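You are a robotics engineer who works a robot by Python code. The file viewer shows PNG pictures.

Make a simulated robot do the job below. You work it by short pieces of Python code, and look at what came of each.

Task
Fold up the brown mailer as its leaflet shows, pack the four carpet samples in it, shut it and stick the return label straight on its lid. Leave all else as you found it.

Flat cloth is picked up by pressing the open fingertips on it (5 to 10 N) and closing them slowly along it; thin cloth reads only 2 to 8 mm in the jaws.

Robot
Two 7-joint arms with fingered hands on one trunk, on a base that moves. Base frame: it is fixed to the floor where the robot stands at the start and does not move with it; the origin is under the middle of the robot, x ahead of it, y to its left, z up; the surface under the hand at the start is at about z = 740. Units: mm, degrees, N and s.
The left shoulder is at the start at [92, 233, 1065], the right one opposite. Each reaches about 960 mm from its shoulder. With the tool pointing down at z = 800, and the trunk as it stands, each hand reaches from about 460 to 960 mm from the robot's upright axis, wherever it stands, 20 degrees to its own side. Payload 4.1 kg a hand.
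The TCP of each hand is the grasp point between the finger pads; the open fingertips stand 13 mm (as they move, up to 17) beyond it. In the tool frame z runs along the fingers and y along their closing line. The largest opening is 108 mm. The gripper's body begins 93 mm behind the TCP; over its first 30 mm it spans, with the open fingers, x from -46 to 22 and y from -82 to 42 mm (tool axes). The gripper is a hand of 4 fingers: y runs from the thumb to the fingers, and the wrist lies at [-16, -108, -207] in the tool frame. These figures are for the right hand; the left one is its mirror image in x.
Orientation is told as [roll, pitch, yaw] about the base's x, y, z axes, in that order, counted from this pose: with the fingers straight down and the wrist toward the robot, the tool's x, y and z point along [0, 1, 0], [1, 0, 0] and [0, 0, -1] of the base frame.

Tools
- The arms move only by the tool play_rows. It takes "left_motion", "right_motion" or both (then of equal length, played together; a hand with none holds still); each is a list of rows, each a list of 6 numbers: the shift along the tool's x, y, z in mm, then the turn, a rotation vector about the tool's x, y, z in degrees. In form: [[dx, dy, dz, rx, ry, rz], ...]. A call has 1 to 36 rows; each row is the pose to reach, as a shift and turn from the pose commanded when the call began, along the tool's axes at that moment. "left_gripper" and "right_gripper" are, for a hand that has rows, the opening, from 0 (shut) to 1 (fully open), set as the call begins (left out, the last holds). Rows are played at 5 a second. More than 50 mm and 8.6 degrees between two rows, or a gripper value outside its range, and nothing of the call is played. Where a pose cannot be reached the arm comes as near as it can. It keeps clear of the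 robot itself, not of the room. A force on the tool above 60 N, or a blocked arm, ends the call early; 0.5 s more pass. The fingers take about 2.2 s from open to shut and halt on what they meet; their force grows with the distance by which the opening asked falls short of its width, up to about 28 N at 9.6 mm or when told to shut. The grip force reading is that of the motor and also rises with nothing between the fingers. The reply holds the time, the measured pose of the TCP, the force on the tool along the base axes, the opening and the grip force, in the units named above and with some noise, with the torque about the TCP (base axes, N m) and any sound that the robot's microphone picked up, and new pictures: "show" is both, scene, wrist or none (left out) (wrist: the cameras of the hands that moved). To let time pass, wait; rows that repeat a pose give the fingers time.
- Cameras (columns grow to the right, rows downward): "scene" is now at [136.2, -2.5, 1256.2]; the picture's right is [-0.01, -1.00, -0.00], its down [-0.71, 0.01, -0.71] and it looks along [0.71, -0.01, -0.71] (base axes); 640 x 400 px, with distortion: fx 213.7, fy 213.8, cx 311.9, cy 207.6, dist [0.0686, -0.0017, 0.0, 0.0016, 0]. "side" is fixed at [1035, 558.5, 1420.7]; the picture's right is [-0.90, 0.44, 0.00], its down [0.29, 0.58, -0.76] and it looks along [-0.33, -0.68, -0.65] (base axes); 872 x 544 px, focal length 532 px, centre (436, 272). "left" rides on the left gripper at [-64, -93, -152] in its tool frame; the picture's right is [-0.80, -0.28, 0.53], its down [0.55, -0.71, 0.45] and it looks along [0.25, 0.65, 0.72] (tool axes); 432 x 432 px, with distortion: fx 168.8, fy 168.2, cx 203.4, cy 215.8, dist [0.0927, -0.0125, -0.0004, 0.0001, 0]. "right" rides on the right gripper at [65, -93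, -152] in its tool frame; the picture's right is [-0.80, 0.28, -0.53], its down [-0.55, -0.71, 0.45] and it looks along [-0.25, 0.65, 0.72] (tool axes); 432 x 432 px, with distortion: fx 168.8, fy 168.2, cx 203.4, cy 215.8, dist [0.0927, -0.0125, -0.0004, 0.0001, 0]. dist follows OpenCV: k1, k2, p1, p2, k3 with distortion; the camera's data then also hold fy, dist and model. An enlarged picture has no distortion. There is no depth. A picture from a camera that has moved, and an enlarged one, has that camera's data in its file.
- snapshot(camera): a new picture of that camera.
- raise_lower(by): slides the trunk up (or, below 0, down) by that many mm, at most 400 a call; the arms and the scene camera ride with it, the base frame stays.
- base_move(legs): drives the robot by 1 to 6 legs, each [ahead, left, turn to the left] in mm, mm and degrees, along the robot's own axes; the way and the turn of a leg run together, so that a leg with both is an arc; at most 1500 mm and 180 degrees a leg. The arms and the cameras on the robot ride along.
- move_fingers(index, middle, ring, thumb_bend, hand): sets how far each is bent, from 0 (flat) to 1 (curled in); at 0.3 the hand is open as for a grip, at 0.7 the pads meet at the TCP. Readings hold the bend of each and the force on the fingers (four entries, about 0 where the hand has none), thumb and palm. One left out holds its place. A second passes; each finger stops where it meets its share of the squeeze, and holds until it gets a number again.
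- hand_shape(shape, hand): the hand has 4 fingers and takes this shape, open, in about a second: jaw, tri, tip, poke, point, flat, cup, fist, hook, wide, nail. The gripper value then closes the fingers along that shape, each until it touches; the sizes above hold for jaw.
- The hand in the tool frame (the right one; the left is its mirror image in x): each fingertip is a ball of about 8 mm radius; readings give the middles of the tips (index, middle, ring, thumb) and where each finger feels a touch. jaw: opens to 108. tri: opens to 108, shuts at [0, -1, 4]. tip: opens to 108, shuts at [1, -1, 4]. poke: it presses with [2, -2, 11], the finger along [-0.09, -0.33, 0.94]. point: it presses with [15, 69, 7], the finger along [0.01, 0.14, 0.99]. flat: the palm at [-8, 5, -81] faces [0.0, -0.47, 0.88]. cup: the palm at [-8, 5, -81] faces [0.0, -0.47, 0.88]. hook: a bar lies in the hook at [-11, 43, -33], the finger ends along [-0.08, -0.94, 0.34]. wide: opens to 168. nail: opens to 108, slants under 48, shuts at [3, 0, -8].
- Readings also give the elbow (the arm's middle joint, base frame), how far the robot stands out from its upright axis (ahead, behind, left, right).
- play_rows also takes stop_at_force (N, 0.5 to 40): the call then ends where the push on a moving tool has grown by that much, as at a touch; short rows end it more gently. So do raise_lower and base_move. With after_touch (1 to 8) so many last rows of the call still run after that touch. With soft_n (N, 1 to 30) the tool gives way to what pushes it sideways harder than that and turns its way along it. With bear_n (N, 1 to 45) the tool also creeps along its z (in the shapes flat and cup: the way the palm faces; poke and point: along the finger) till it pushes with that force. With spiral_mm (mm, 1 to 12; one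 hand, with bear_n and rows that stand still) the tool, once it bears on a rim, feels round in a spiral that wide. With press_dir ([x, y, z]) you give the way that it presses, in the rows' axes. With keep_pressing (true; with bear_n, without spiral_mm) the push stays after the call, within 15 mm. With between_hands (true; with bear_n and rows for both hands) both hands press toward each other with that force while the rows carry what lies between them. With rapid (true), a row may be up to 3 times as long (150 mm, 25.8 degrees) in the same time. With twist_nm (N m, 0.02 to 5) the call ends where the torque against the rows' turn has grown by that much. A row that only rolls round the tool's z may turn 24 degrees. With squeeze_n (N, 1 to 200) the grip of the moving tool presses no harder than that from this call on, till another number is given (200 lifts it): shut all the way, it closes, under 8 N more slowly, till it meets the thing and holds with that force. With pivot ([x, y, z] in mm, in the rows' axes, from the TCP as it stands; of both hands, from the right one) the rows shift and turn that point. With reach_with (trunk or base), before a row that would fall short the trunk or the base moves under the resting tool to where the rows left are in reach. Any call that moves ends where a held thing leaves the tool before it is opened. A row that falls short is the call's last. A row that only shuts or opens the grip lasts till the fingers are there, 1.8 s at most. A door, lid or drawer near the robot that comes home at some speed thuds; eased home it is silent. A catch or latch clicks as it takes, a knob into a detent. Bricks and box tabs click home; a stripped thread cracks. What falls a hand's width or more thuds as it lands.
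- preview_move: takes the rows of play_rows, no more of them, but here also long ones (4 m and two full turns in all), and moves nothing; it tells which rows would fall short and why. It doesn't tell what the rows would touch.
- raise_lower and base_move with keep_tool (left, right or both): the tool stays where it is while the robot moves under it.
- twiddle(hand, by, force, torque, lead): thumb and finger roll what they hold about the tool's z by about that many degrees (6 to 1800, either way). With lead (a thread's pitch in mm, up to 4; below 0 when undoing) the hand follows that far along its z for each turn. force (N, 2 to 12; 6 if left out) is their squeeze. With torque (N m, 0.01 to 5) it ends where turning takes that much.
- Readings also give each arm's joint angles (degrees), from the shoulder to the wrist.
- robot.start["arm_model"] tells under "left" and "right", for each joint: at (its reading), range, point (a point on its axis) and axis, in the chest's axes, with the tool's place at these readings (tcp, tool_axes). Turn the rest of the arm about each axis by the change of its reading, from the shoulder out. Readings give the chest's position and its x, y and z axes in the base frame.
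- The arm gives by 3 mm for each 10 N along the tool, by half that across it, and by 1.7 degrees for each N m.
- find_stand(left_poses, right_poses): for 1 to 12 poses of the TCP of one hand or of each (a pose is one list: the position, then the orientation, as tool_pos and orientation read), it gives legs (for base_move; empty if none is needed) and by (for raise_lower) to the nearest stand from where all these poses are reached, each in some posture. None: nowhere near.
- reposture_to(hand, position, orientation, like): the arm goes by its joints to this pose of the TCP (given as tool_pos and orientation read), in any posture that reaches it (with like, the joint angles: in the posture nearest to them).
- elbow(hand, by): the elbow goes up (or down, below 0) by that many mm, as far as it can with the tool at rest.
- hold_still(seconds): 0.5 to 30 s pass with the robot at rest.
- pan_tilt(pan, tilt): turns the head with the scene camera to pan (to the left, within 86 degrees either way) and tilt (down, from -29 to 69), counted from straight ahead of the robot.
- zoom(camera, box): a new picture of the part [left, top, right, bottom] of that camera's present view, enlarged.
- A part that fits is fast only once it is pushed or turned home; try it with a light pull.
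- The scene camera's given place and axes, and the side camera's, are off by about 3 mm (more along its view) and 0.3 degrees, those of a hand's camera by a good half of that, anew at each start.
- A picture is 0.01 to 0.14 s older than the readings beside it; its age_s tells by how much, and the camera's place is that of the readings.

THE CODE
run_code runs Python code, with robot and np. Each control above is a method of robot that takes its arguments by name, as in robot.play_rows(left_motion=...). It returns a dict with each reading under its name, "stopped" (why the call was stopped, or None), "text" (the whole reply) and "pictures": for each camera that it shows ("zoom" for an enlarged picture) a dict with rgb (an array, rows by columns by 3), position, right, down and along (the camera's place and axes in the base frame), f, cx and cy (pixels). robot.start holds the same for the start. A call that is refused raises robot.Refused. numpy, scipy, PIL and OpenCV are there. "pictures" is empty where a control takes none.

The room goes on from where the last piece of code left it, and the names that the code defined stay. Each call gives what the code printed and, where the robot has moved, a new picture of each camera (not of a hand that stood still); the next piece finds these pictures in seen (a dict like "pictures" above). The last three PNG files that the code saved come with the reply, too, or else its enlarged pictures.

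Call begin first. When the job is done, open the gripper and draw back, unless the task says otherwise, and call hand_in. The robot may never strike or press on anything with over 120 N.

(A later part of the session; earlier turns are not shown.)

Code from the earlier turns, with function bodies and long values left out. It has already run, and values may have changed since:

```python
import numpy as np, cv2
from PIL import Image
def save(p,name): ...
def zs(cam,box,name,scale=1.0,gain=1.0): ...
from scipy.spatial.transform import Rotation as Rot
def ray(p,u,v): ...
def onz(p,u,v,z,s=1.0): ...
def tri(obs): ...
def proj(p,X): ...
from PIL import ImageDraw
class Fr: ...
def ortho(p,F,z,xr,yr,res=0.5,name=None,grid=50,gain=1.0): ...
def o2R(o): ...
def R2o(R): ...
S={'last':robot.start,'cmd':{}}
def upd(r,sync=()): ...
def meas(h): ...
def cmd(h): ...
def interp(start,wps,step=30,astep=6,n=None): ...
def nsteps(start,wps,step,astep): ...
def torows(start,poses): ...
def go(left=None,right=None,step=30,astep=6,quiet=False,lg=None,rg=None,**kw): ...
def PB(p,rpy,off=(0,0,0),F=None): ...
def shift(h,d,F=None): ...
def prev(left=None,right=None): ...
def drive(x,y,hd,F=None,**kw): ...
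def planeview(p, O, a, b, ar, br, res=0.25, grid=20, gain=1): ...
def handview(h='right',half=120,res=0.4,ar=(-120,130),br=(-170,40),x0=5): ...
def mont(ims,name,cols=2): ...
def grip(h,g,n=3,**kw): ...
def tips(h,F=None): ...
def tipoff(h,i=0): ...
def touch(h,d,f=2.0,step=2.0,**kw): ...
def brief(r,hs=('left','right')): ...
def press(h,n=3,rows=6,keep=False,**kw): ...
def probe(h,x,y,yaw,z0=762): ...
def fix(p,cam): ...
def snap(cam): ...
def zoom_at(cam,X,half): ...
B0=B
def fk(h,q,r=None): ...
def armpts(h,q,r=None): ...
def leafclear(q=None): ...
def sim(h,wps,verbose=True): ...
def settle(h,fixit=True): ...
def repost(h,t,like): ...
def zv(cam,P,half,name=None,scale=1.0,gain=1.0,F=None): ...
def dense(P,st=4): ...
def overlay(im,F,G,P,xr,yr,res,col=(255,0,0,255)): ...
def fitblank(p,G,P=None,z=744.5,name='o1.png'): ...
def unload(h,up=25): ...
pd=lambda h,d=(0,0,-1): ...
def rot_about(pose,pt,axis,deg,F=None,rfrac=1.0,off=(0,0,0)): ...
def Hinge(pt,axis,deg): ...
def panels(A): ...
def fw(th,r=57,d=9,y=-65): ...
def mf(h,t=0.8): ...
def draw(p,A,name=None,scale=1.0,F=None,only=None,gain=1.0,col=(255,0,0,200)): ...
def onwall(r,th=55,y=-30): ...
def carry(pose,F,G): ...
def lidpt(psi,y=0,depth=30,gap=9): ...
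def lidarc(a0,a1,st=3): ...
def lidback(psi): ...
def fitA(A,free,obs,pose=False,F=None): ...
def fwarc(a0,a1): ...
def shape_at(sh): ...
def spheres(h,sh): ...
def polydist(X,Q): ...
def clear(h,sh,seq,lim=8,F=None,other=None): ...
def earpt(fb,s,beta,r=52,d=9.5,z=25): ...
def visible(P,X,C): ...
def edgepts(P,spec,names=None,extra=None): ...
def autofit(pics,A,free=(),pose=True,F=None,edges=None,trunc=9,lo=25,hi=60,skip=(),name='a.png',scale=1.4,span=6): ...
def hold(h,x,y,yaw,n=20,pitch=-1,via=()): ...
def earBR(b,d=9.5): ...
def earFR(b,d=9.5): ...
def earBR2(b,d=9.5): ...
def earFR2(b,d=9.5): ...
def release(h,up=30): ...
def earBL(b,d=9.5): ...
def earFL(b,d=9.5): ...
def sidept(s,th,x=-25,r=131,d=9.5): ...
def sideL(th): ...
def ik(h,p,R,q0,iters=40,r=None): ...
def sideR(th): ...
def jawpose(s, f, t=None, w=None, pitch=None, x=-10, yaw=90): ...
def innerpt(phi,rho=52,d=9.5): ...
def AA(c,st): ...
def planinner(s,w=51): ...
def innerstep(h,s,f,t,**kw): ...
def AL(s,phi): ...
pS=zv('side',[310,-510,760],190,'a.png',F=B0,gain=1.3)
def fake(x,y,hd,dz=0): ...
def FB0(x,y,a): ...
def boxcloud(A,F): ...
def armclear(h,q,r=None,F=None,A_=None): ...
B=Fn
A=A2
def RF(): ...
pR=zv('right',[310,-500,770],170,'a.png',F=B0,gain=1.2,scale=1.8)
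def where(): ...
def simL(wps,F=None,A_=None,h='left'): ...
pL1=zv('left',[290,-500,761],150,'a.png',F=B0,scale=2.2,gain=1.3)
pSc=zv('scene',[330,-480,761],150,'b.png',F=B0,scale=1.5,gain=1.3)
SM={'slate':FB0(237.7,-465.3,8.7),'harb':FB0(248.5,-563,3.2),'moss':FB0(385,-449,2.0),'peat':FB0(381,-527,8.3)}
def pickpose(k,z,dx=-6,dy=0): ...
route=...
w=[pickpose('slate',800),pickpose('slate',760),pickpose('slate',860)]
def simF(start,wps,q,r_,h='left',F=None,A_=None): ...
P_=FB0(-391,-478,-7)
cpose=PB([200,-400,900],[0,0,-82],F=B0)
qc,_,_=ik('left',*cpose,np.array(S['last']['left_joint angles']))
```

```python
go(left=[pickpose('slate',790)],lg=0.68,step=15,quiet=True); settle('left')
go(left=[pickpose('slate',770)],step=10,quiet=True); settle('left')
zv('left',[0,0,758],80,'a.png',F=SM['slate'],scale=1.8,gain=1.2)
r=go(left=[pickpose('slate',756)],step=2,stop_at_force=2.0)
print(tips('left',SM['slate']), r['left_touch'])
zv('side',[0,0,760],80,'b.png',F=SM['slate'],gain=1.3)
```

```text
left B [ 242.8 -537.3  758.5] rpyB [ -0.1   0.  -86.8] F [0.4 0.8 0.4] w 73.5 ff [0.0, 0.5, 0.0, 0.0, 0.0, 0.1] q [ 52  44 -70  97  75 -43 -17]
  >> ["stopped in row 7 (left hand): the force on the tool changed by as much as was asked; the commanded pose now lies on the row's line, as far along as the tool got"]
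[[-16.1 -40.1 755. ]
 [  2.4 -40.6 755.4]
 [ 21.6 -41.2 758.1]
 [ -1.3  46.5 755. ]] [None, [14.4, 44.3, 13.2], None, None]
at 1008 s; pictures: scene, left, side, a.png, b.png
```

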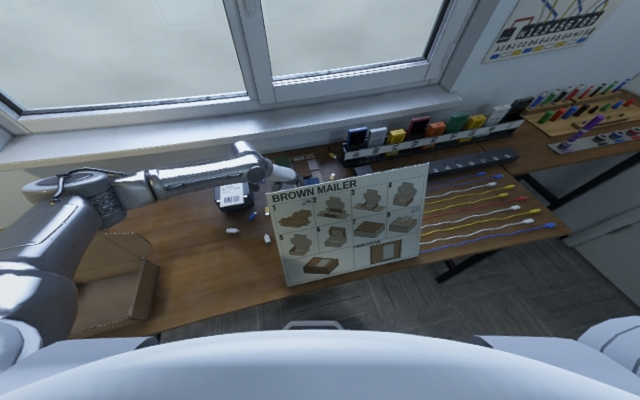

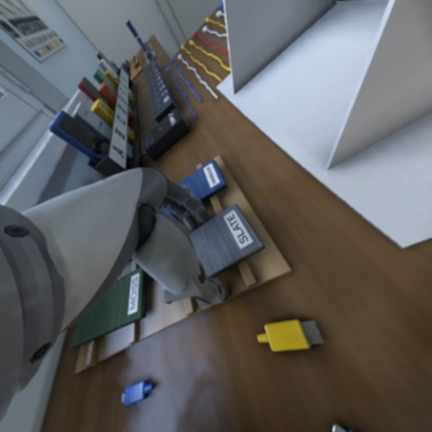

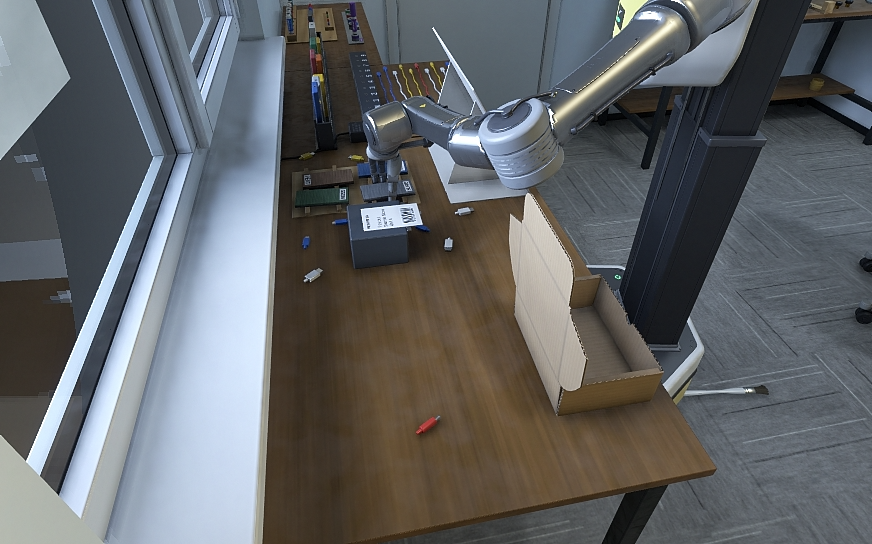

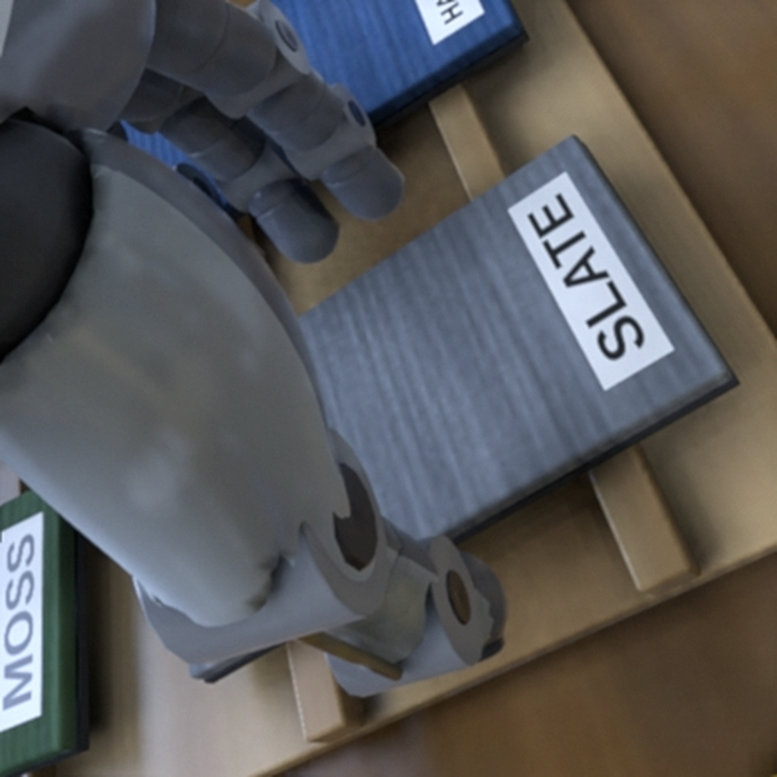

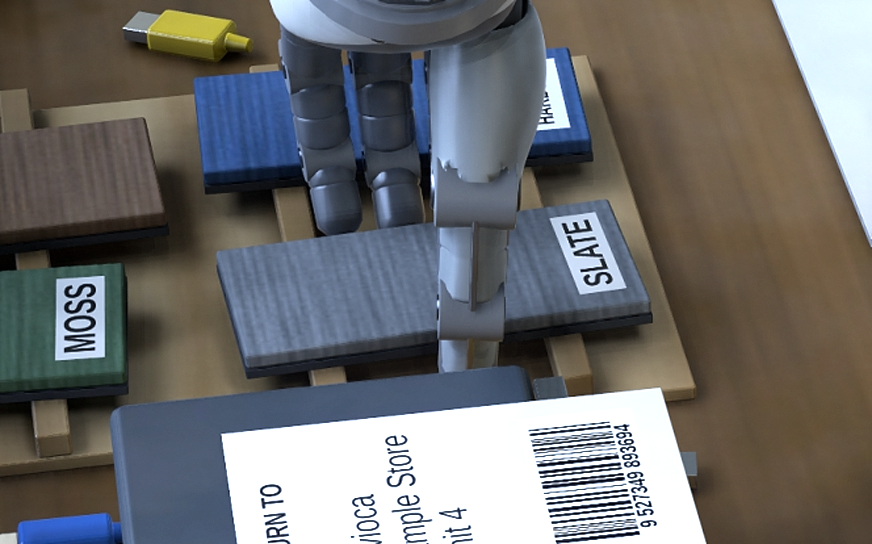

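```python
go(left=[shift('left',[0,-2,1.2],SM['slate'])],quiet=True)
r=grip('left',0,6,squeeze_n=8); brief(r,['left']); print(tips('left',SM['slate']), r['left_touch'])
r=go(left=[shift('left',[0,0,25])],step=5)
pg=zv('left',[0,0,780],80,'a.png',F=SM['slate'],scale=1.8,gain=1.2)
pgs=zv('side',[0,0,780],80,'b.png',F=SM['slate'],gain=1.3)
```

```text
left B [ 242.3 -538.5  759.2] rpyB [ -0.1   0.1 -86.8] F [ 0.7 -1.5  0.6] w 55.1 ff [4.6, 2.3, 1.2, 0.0, 7.9, 0.0] q [ 52  44 -70  97  75 -43 -16]
[[-15.3 -32.6 754.6]
 [  2.6 -32.2 755.3]
 [ 21.  -31.9 757.4]
 [ -3.5  40.2 756.4]] [[-8.9, 28.3, 3.8], [8.9, 27.8, 3.8], [28.0, 28.0, 1.6], [4.8, -32.2, 3.0]]
left B [ 243.  -538.1  785.9] rpyB [ -0.1   0.1 -86.8] F [-1.1  0.5 -0.7] w 54.5 ff [4.6, 2.0, 1.2, 0.0, 7.8, 0.0] q [ 54  45 -69 100  75 -45 -15]
at 1013 s; pictures: scene, left, side, a.png, b.png
```

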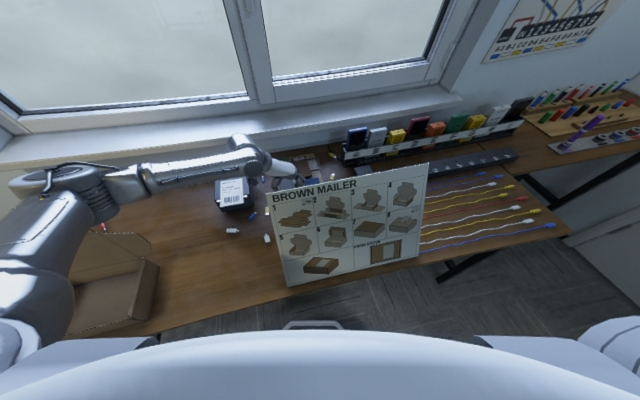

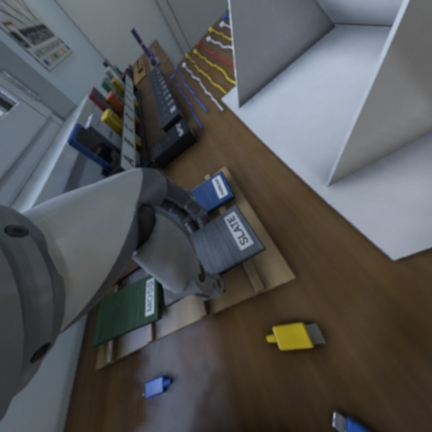

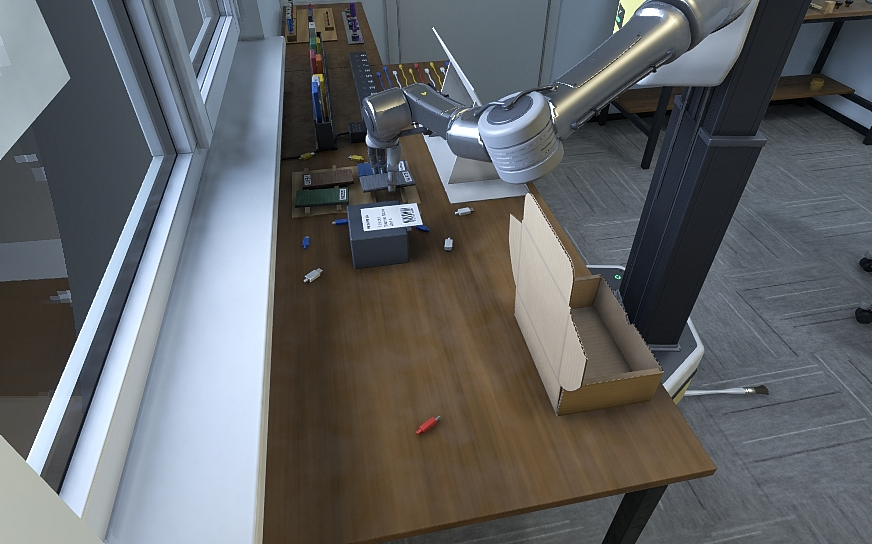

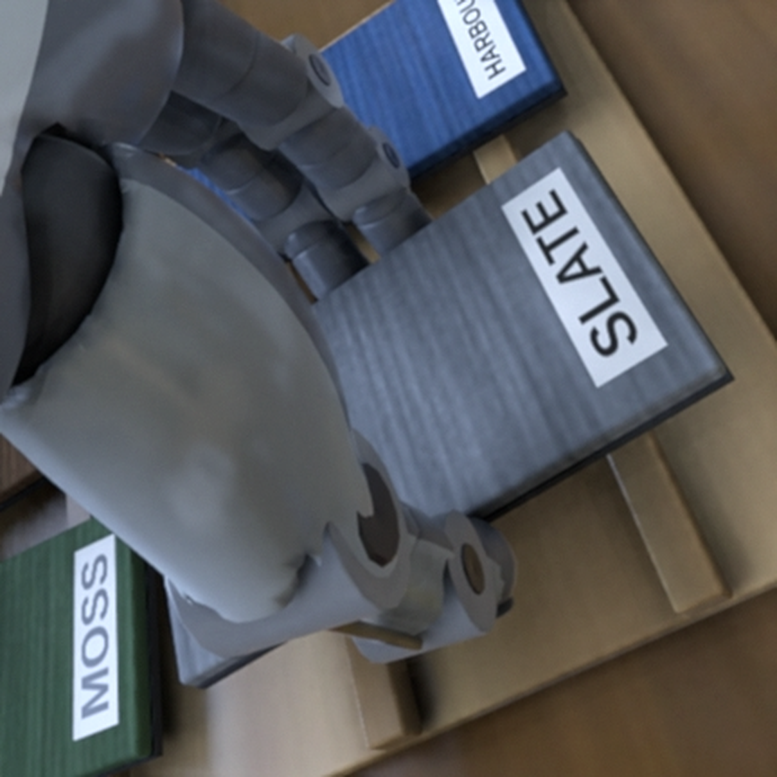

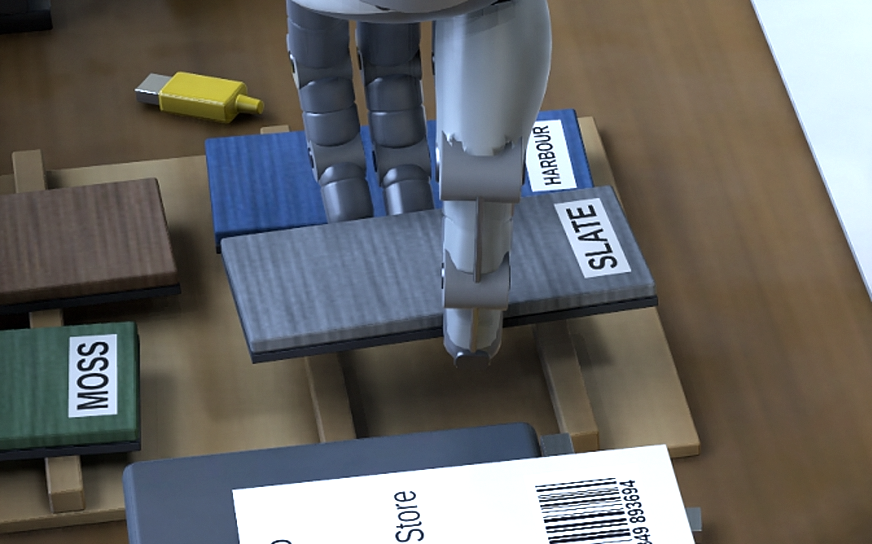

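```python
def driveto(x,y,hd):
    rx,ry,rh=S['last']['robot x, y, heading']; T_=B0.w([x,y,0]); dh=B0.a+hd-rh
    d=Rot.from_euler('z',-(rh+dh/2),degrees=True).apply(T_-np.array([rx,ry,0]))
    r=upd(robot.base_move(legs=[[float(d[0]),float(d[1]),float(dh)]]),('left','right')); print('drive',r['stopped'],where()); return r
go(left=[shift('left',[0,0,70]),cpose],step=20)
r=driveto(-520,-400,0)
assert not r['stopped']
toBox=[PB([-50,-170,900],[0,0,-85]),PB([-30,0,890],[0,0,-90]),PB([-8,0,850],[0,0,-90])]
simL(toBox); t=prev(left=toBox); print(t[:120])
assert t.startswith('every')
go(left=toBox,step=20); print(armclear('left',S['last']['left_joint angles']))
ps=[snap('left'),zv('side',[0,0,800],220),zv('scene',[0,0,800],220)]
A2,Fn=autofit(ps,A,free=('f','b','lid'),pose=True,name='a.png')
```

```text
left B [ 217.5 -474.7  900.6] rpyB [  0.3   0.1 -87.6] F [ 0.2  0.4 -0.7] w 55.0 ff [4.0, 2.4, 1.3, 0.1, 7.7, 0.1] q [ 57  61 -64 117  84 -50 -12]
drive None (array([-519.3, -401.6]), 0.1)
simL q [ 36  93 -57 109 127 -52 -79] err 0.4 {'leaf': (272, 289), 'box': (81, 159), 'disp': (287, 328)}
every row is in reach
left fingertips at the last pose, as now bent (base frame): [[543.0, 113.0, 846.0], [561.0, 108.0,
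left B [ -6.4   1.2 849.3] rpyB [  0.   -0.2 -89.8] F [-0.3  0.3  0.3] w 54.5 ff [4.4, 2.1, 1.2, 0.1, 7.8, 0.0] q [ 34  92 -56 109 127 -52 -80]
{'leaf': (554, 584), 'box': (84, 164), 'disp': (446, 497)}
{'f': 89.5, 'b': 85.0, 'lid': 2.8} B0 [-63.5  43. ] 5.9 cost 0.4
at 1022 s; pictures: scene, right, left, side, a.png
```

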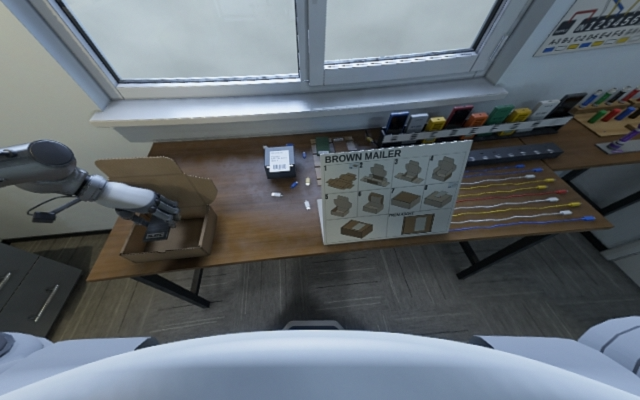

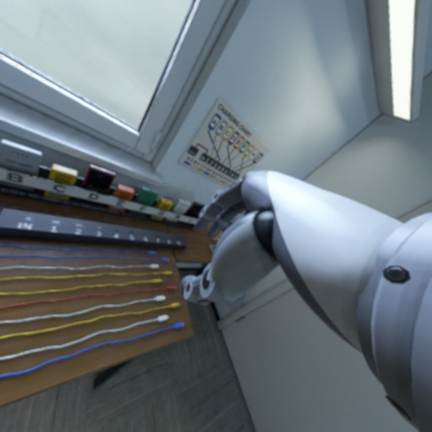

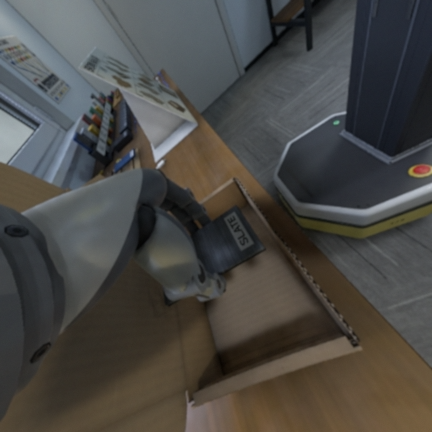

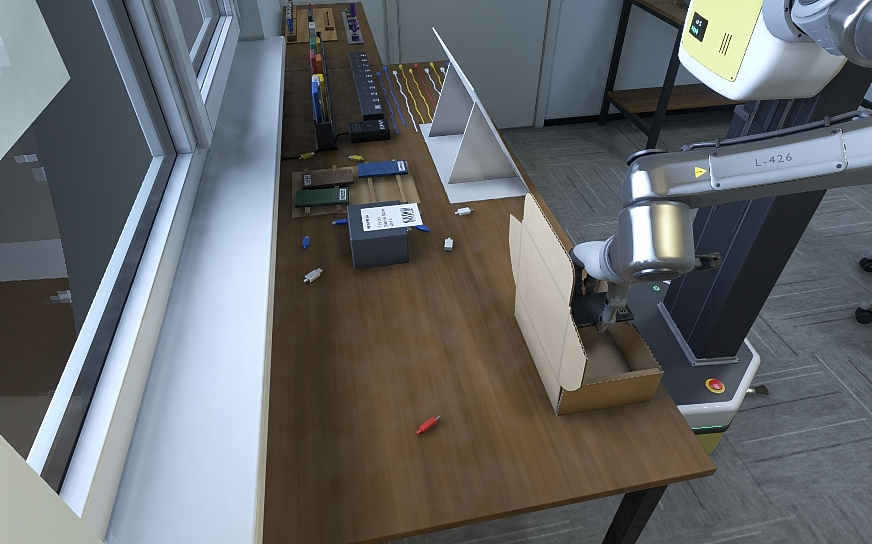

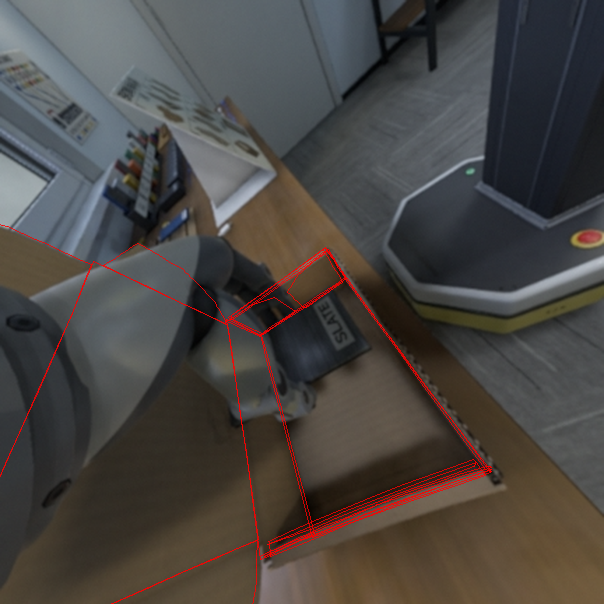

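```python
draw(ps[0],A,'c.png',1.6,gain=1.5)
def place(zt,dx=-3,dy=0):
    go(left=[PB([dx,dy,825],[0,0,-90])],step=15,quiet=True); settle('left')
    r=go(left=[PB([dx,dy,zt+10],[0,0,-90])],step=8,stop_at_force=3,quiet=True)
    if r['stopped']: return r
    r=go(left=[PB([dx,dy,zt-6],[0,0,-90])],step=2,stop_at_force=2.0); print(r['left_touch'])
    return r
r=place(757.5)
zv('left',[0,0,750],90,'a.png',scale=1.8,gain=1.8)
```

```text
left B [ -3.9  -0.2 757.3] rpyB [  0.    0.2 -90.3] F [ 0.1 -0.3  1. ] w 54.4 ff [4.3, 2.9, 1.3, 0.0, 7.4, 0.0] q [ 31  82 -59 101 122 -48 -84]
  >> ["stopped in row 8 (left hand): the force on the tool changed by as much as was asked; the commanded pose now lies on the row's line, as far along as the tool got"]
[[-9.3, 28.2, 4.1], [10.2, 30.5, 7.5], [27.8, 27.9, 0.1], [4.5, -32.3, 3.9]]
at 1030 s; pictures: scene, left, side, c.png, a.png
```

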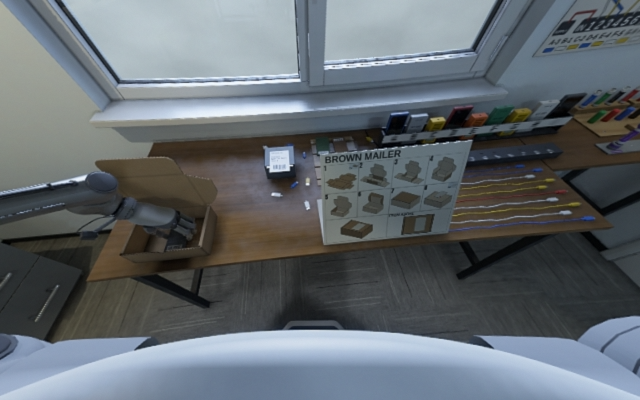

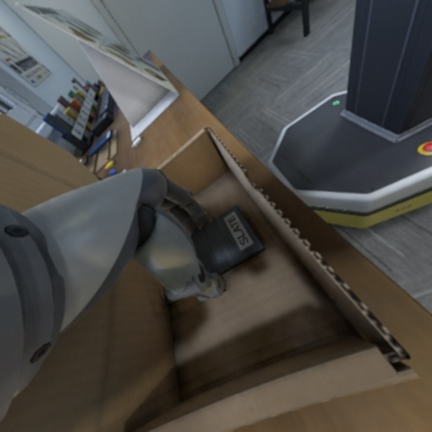

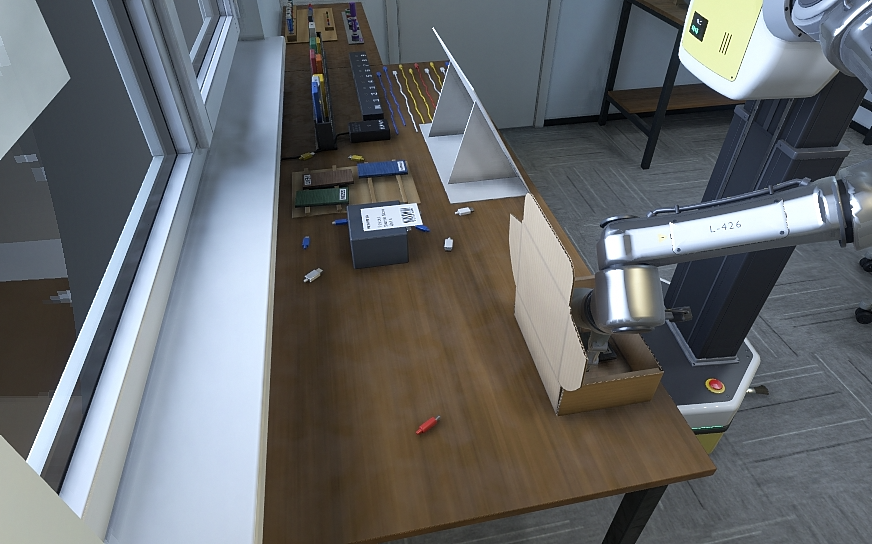

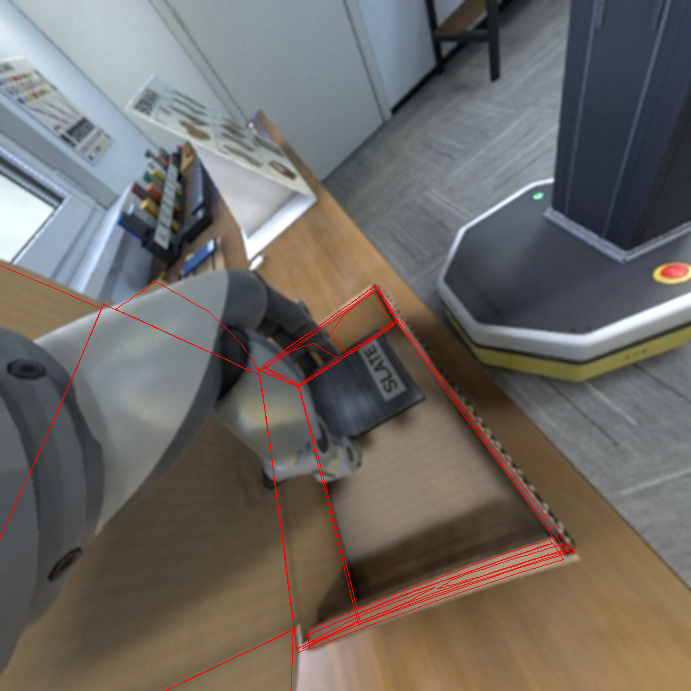

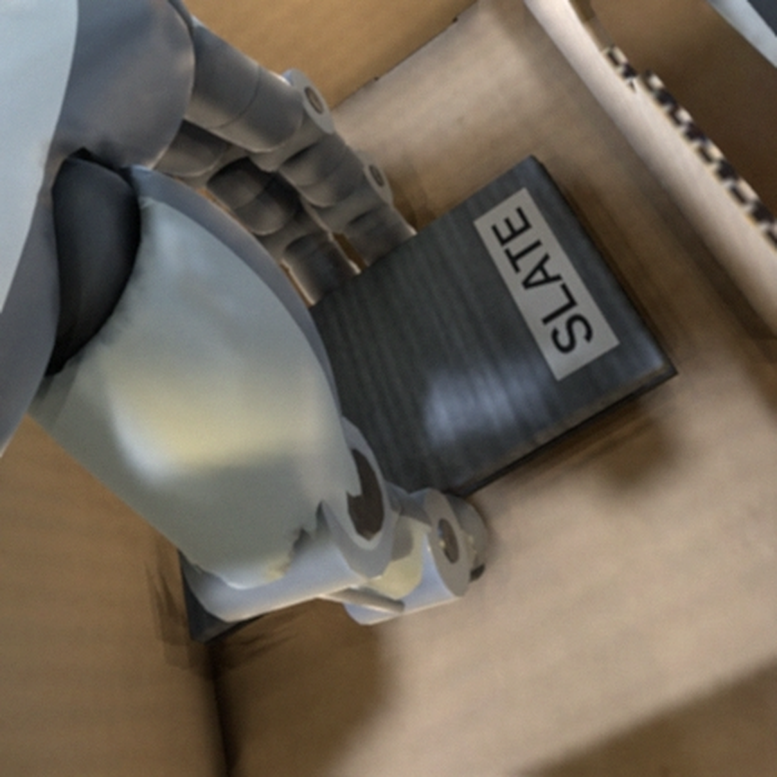

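```python
p=zv('left',[0,0,750],90)
print(B.l(onz(p,200,645,750,1.8)),B.l(onz(p,677,374,750,1.8)),B.l(onz(p,532,156,758,1.8)))
go(left=[shift('left',[0,0,0.8])],quiet=True)
r=grip('left',0.68,4); brief(r,['left'])
go(left=[PB([-8,0,850],[0,0,-90])],step=10,quiet=True)
p=zv('left',[0,0,750],100,'a.png',scale=1.8,gain=1.8)
Q_=FB0(-520,-400,0); cposeQ=carry(cpose,P_,Q_)
go(left=[toBox[1],toBox[0],cposeQ],step=25)
r=driveto(-391,-478,-7)
```

```text
[ 63.8  27.9 750. ] [-57.   28.1 750. ] [-56.1 -29.  758. ]
left B [ -4.   -0.5 756.1] rpyB [ -0.1   0.3 -90.3] F [ 0.8 -0.4  0.3] w 73.6 ff [0.0, 0.1, 0.1, 0.0, 0.0, 0.0] q [ 31  82 -60 101 122 -48 -83]
left B [  91.5 -310.8  897.5] rpyB [  0.1  -0.2 -80.8] F [ 0.2 -0.8  0.4] w 73.6 ff [0.0, 0.0, 0.0, 0.1, 0.1, 0.1] q [ 56  61 -63 117  84 -50 -13]
drive None (array([-393.2, -479.3]), -6.6)
at 1042 s; pictures: scene, right, left, side, a.png
```

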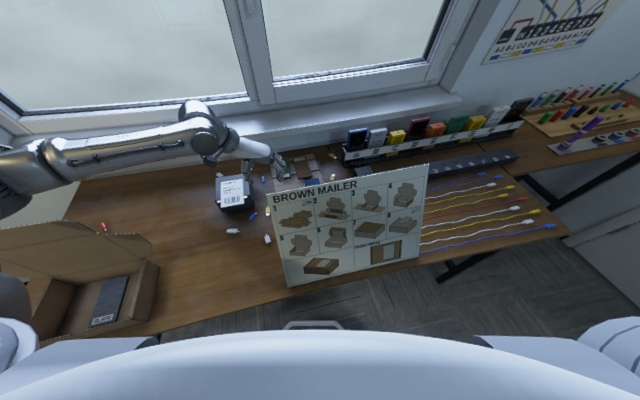

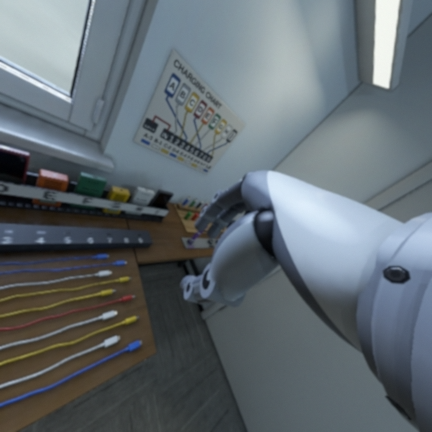

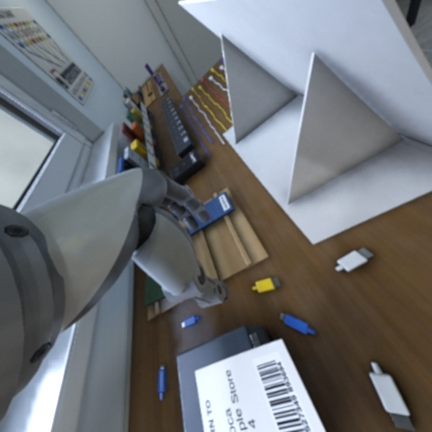

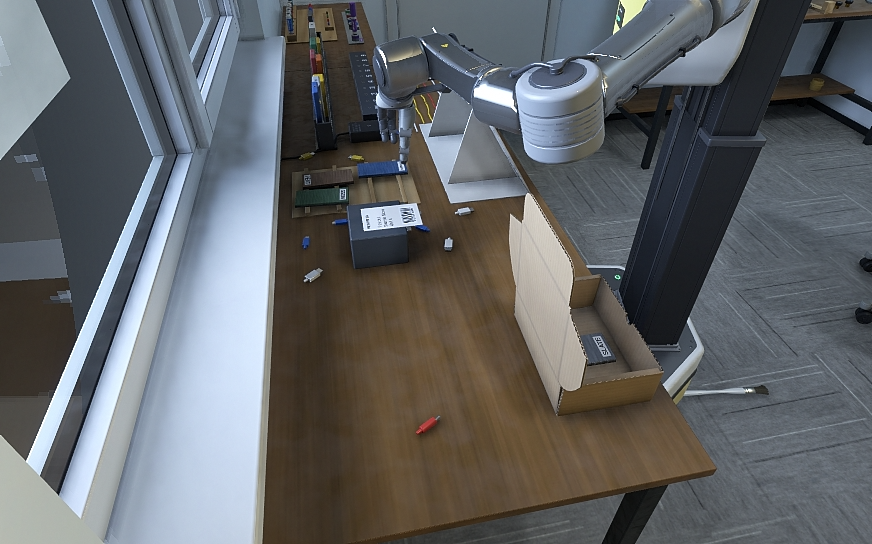

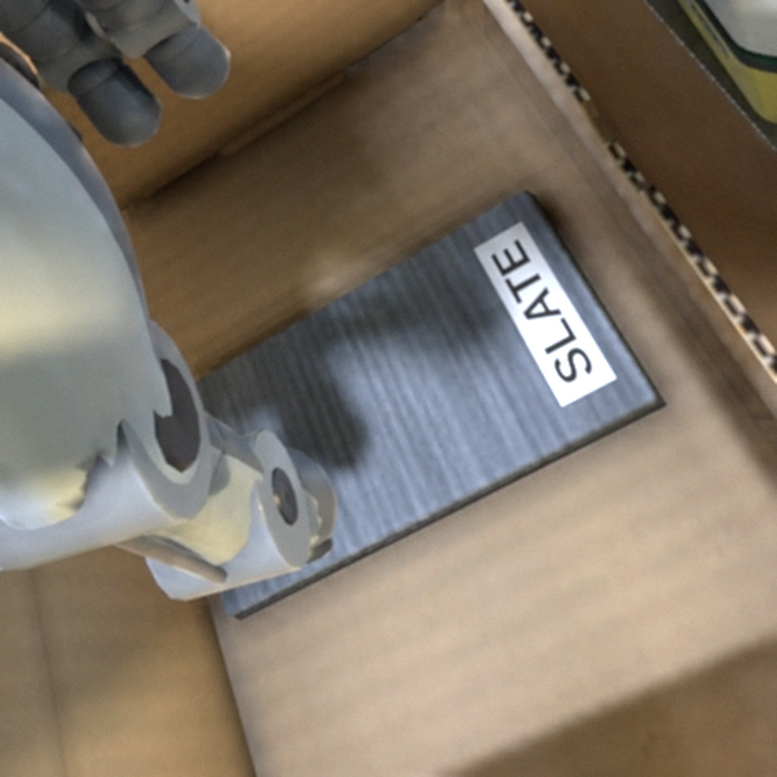

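```python
def overlay(p,polys,name,scale=1.8,gain=1.3):
    im=Image.fromarray(np.clip(p['rgb']*float(gain),0,255).astype(np.uint8)); im=im.resize((int(im.width*scale),int(im.height*scale)),Image.LANCZOS); d=ImageDraw.Draw(im)
    for P in polys:
        uv=(proj(p,np.array(P))+.5)*scale-.5; d.line([tuple(x) for x in uv]+[tuple(uv[0])],fill=(255,0,0))
    im.save(name)
def rect(F,a=59,b=28.5,z=760): return F.w(np.array([(a,b,z),(a,-b,z),(-a,-b,z),(-a,b,z)]))
def above(k):
    w=[pickpose(k,870),pickpose(k,800)]
    assert simL(w+[pickpose(k,760)])<3
    go(left=w,lg=0.68,step=20,quiet=True); settle('left'); print(armclear('left',S['last']['left_joint angles']))
    p=zv('left',[0,0,758],100,F=SM[k]); overlay(p,[rect(F) for F in SM.values()],'a.png')
above('harb')
```

```text
simL q [ 58  30 -71  84  79 -45 -23] err 0.0 {'leaf': (140, 101), 'box': (115, 298), 'disp': (180, 180)}
{'leaf': (147, 120), 'box': (153, 397), 'disp': (213, 203)}
at 1047 s; pictures: scene, left, side, a.png
```

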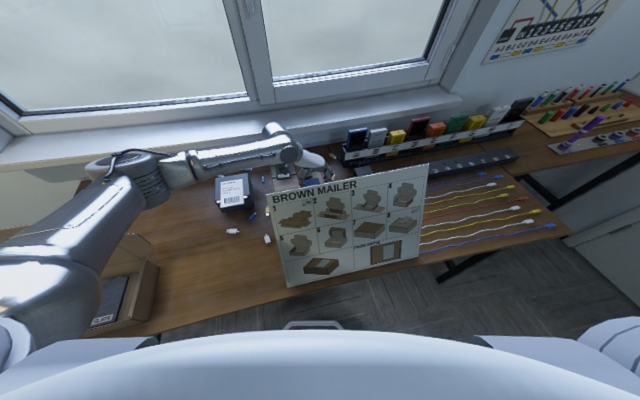

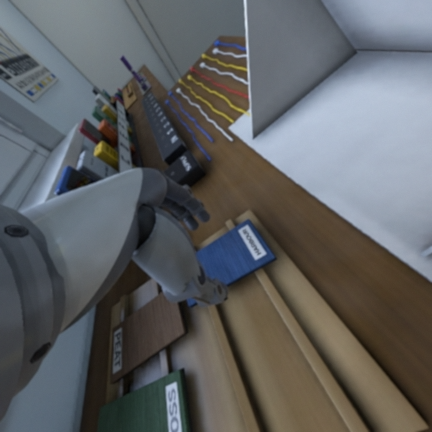

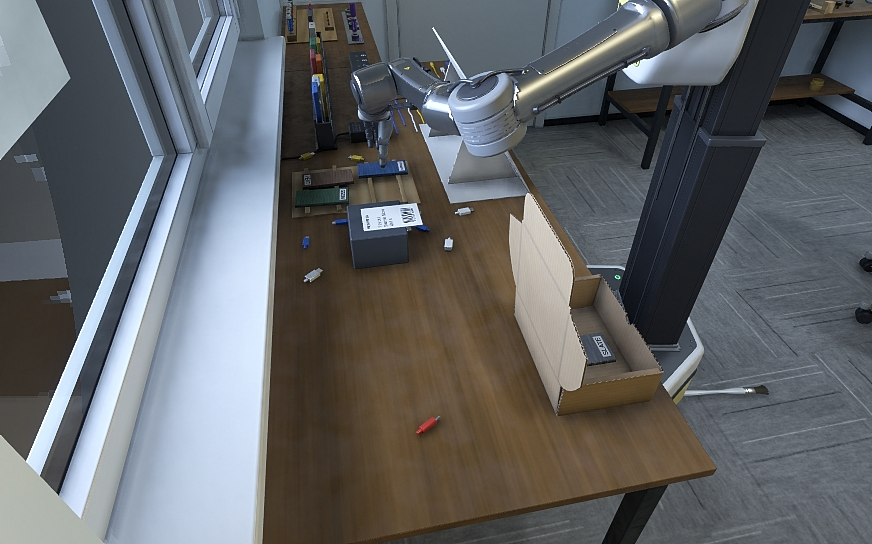

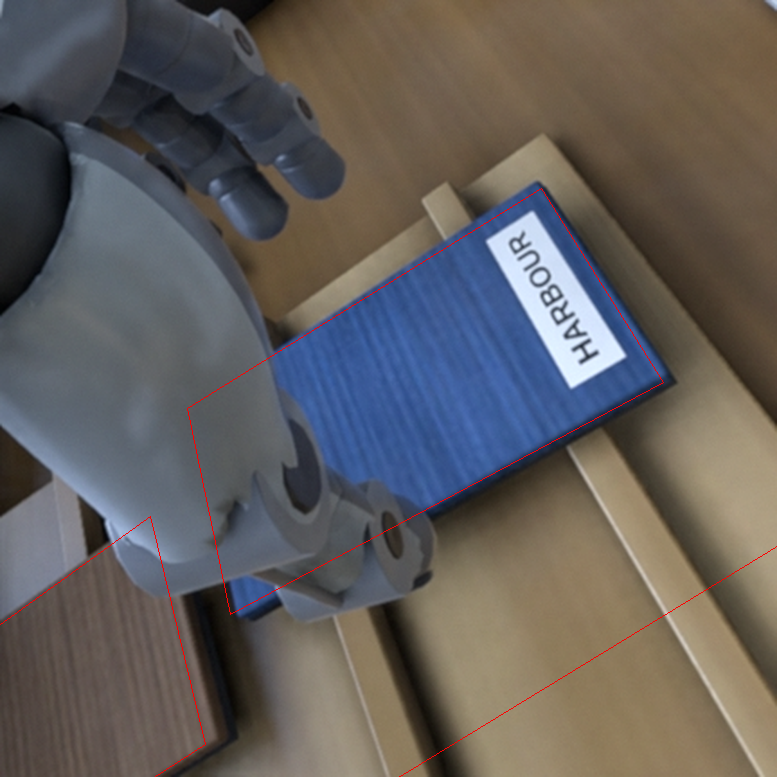

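```python
def pick(k,g=0.68,dx=-6,dy=0):
    go(left=[pickpose(k,772,dx,dy)],step=10,quiet=True,lg=g); settle('left')
    r=go(left=[pickpose(k,756,dx,dy)],step=2,stop_at_force=2.0); print(r['left_touch'])
    z=meas('left')[0][2]
    if z>761.5: print('stopped high'); return False
    go(left=[shift('left',[0,0,759.4-cmd('left')[0][2]])],quiet=True); settle('left')
    r=grip('left',0,6,squeeze_n=8); brief(r,['left']); print(tips('left',SM[k]), r['left_touch'])
    r=go(left=[shift('left',[0,0,25])],step=5)
    zv('left',[0,0,780],80,'a.png',F=SM[k],scale=1.5,gain=1.2); zv('side',[0,0,780],80,'b.png',F=SM[k],gain=1.3)
    return 52<r['left_width']<58
print(pick('harb'))
```

```text
left B [ 245.8 -637.9  757.8] rpyB [ -0.1   0.1 -92.7] F [-0.   0.8  0.7] w 72.1 ff [0.0, 0.0, 0.0, 0.1, 0.0, 0.1] q [ 57  30 -71  85  78 -46 -22]
  >> ["stopped in row 8 (left hand): the force on the tool changed by as much as was asked; the commanded pose now lies on the row's line, as far along as the tool got"]
Traceback (most recent call last):
  File "code147", line 12, in <module>
    print(pick('harb'))
          ~~~~^^^^^^^^
  File "code147", line 4, in pick
    r=go(left=[pickpose(k,756,dx,dy)],step=2,stop_at_force=2.0); print(r['left_touch'])
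                                                                       ~^^^^^^^^^^^^^^
KeyError: 'left_touch'
at 1052 s; pictures: scene, left, side
```

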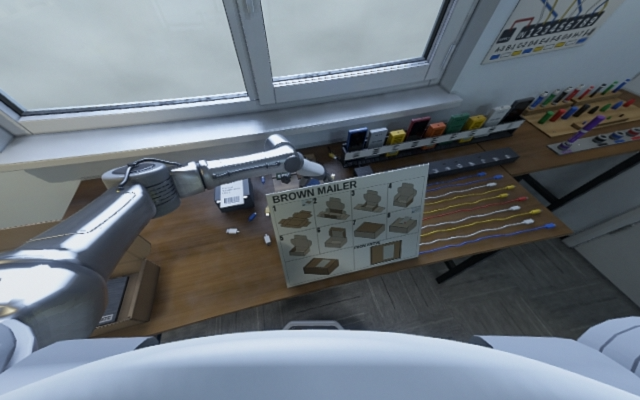

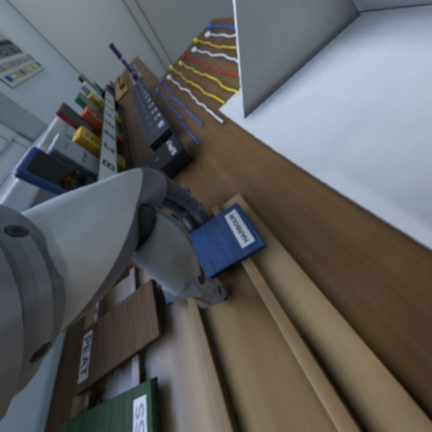

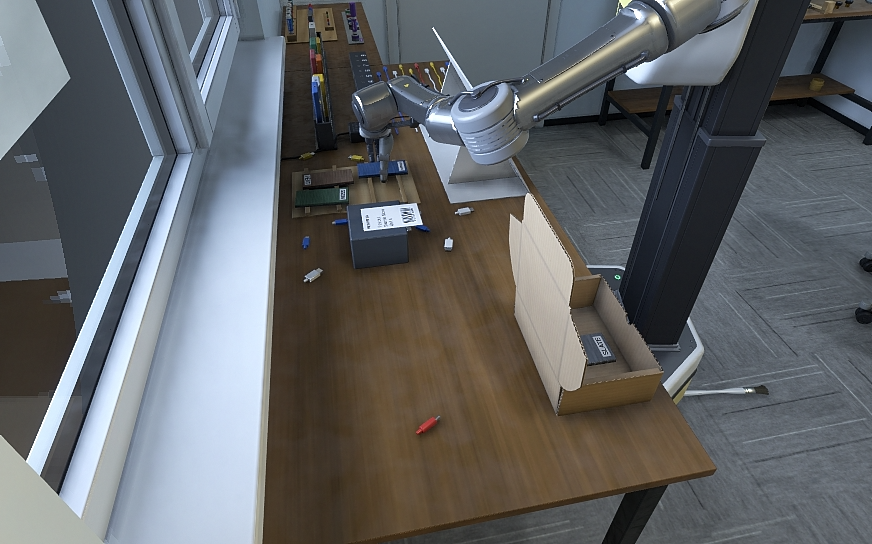

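```python
def closelift(k):
    go(left=[shift('left',[0,0,759.4-meas('left')[0][2]])],quiet=True)
    r=grip('left',0,6,squeeze_n=8); brief(r,['left']); print(tips('left',SM[k]), r.get('left_touch'))
    r=go(left=[shift('left',[0,0,25])],step=5)
    zv('left',[0,0,780],80,'a.png',F=SM[k],scale=1.5,gain=1.2); zv('side',[0,0,780],80,'b.png',F=SM[k],gain=1.3)
    return 52<r['left_width']<58
def pick(k,g=0.68,dx=-6,dy=0):
    go(left=[pickpose(k,772,dx,dy)],step=10,quiet=True,lg=g); settle('left')
    r=go(left=[pickpose(k,756,dx,dy)],step=2,stop_at_force=2.0); print(r.get('left_touch'))
    if meas('left')[0][2]>761.5: print('stopped high'); return False
    return closelift(k)
def place(zt,dx=-3,dy=0):
    go(left=[PB([dx,dy,825],[0,0,-90])],step=15,quiet=True); settle('left')
    r=go(left=[PB([dx,dy,zt+10],[0,0,-90])],step=8,stop_at_force=3,quiet=True)
    if r['stopped']: return r
    r=go(left=[PB([dx,dy,zt-6],[0,0,-90])],step=2,stop_at_force=1.5); print(r.get('left_touch'))
    return r
print(closelift('harb'))
```

```text
left B [ 246.7 -638.5  759.9] rpyB [ -0.1   0.2 -92.7] F [-0.4  0.5  0. ] w 55.5 ff [4.4, 1.6, 1.7, 0.0, 7.8, 0.1] q [ 58  30 -70  85  78 -46 -22]
[[-12.7 -33.8 755.4]
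 [  6.2 -34.5 756.2]
 [ 23.9 -34.5 759.7]
 [  0.4  37.8 756.7]] [[-8.4, 28.7, 3.9], [9.2, 27.9, 4.1], [28.0, 28.2, 0.6], [3.7, -31.1, 3.1]]
left B [ 246.8 -640.3  785.2] rpyB [ -0.1   0.2 -92.7] F [ 0.1 -0.4 -0.2] w 55.0 ff [4.5, 2.0, 1.5, 0.0, 7.8, 0.0] q [ 59  32 -70  88  78 -48 -20]
True
at 1057 s; pictures: scene, left, side, a.png, b.png
```

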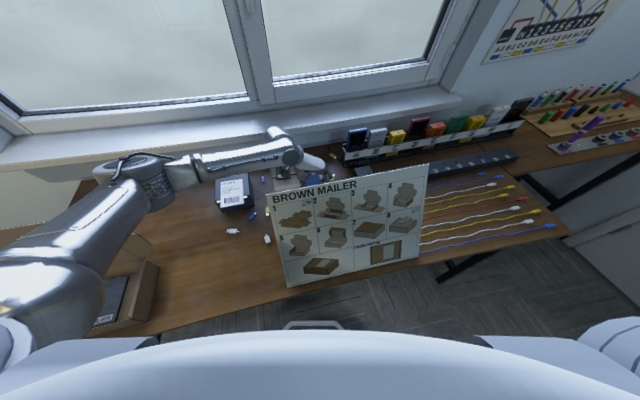

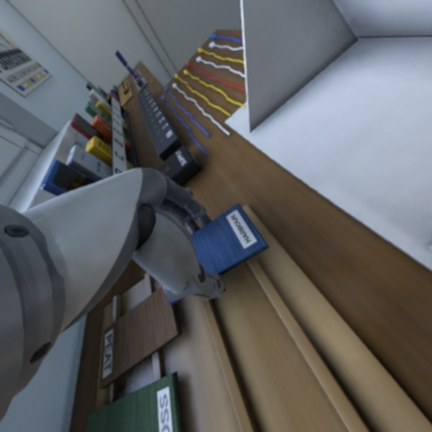

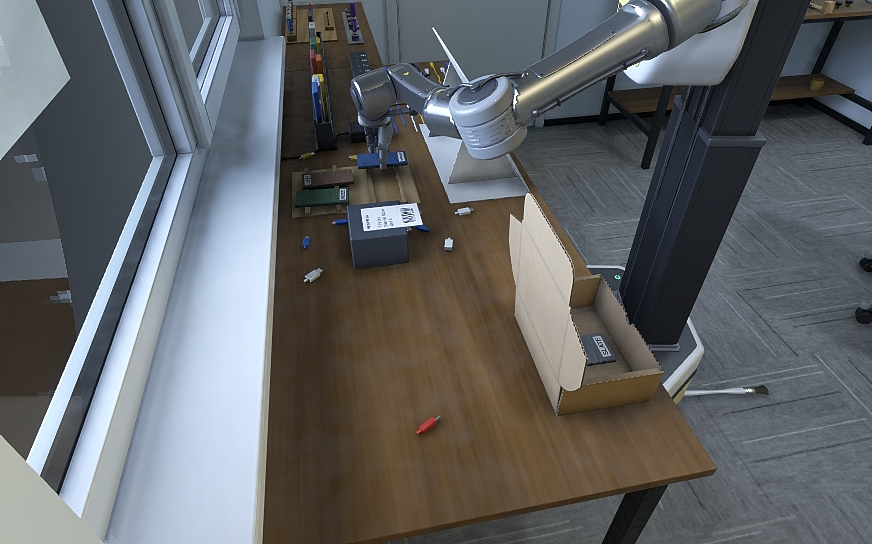

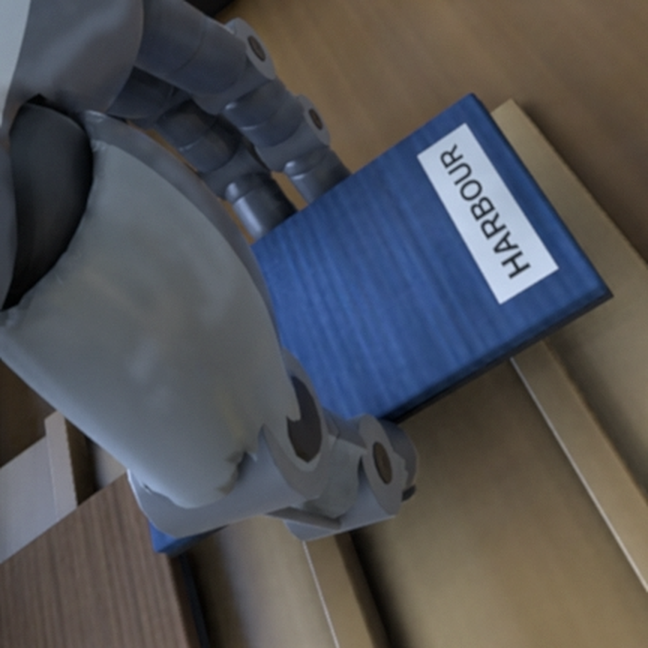

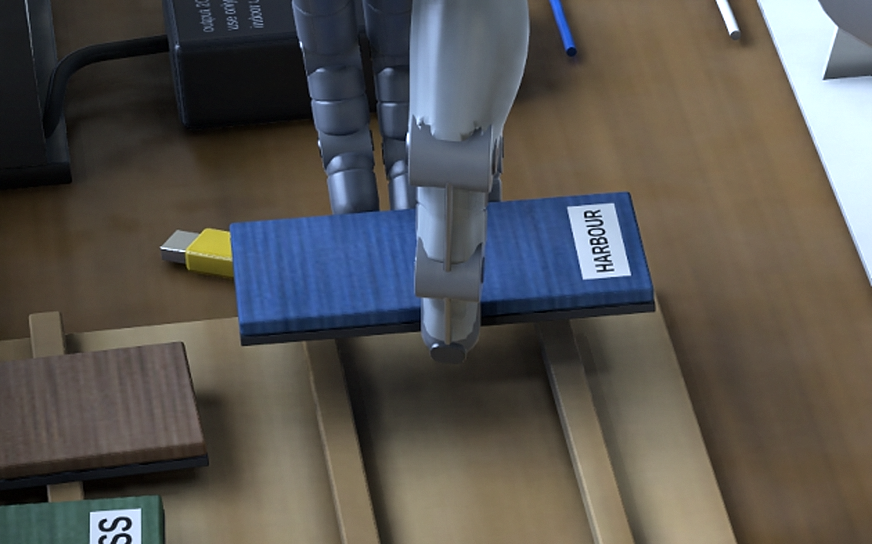

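```python
def deliver(zt,dx=-3,dy=0):
    go(left=[shift('left',[0,0,70]),cpose],step=20,quiet=True)
    r=driveto(-520,-400,0); assert not r['stopped']
    t=prev(left=toBox); assert t.startswith('every'),t
    r=go(left=toBox,step=20); assert 52<r['left_width']<58
    r=place(zt,dx,dy)
    assert abs(meas('left')[0][2]-zt)<5
    go(left=[shift('left',[0,0,0.6])],quiet=True)
    r=grip('left',0.68,4); brief(r,['left'])
    go(left=[PB([-8,0,850],[0,0,-90])],step=10,quiet=True)
    zv('left',[0,0,750],100,'b.png',scale=1.6,gain=1.8)
def back():
    go(left=[toBox[1],toBox[0],cposeQ],step=25,quiet=True)
    r=driveto(-391,-478,-7); assert not r['stopped']
deliver(759.3,dx=-1.5)
back(); above('moss')
```

```text
drive None (array([-523.2, -396.4]), 0.0)
left B [-11.1  -0.3 849.1] rpyB [  0.2   0.2 -89.8] F [ 0.1 -0.6 -0.5] w 55.1 ff [4.6, 1.9, 1.4, 0.0, 7.7, 0.0] q [ 31  93 -53 110 126 -51 -78]
left B [ -1.3   0.  757.8] rpyB [ -0.1  -0.4 -90.3] F [-0.9 -0.1  0.9] w 54.9 ff [4.6, 1.4, 2.0, 0.1, 7.9, 0.0] q [ 29  83 -57 101 122 -49 -83]
  >> ["stopped in row 8 (left hand): the force on the tool changed by as much as was asked; the commanded pose now lies on the row's line, as far along as the tool got"]
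[[-8.1, 28.7, 5.1], [8.8, 27.6, 4.4], [28.4, 28.4, 1.2], [3.6, -31.9, 2.7]]
left B [  0.5   0.3 758.9] rpyB [ -0.   -0.3 -90.4] F [ 0.2 -0.3  1. ] w 72.9 ff [0.0, 0.0, 0.1, 0.0, 0.0, 0.0] q [ 29  82 -57 100 122 -49 -83]
drive None (array([-386.4, -480.4]), -6.9)
simL q [ 63  24 -58  43 101 -61 -66] err 0.3 {'leaf': (191, 154), 'box': (115, 291), 'disp': (137, 100)}
{'leaf': (219, 263), 'box': (193, 377), 'disp': (170, 141)}
at 1091 s; pictures: scene, right, left, side, b.png, a.png
```

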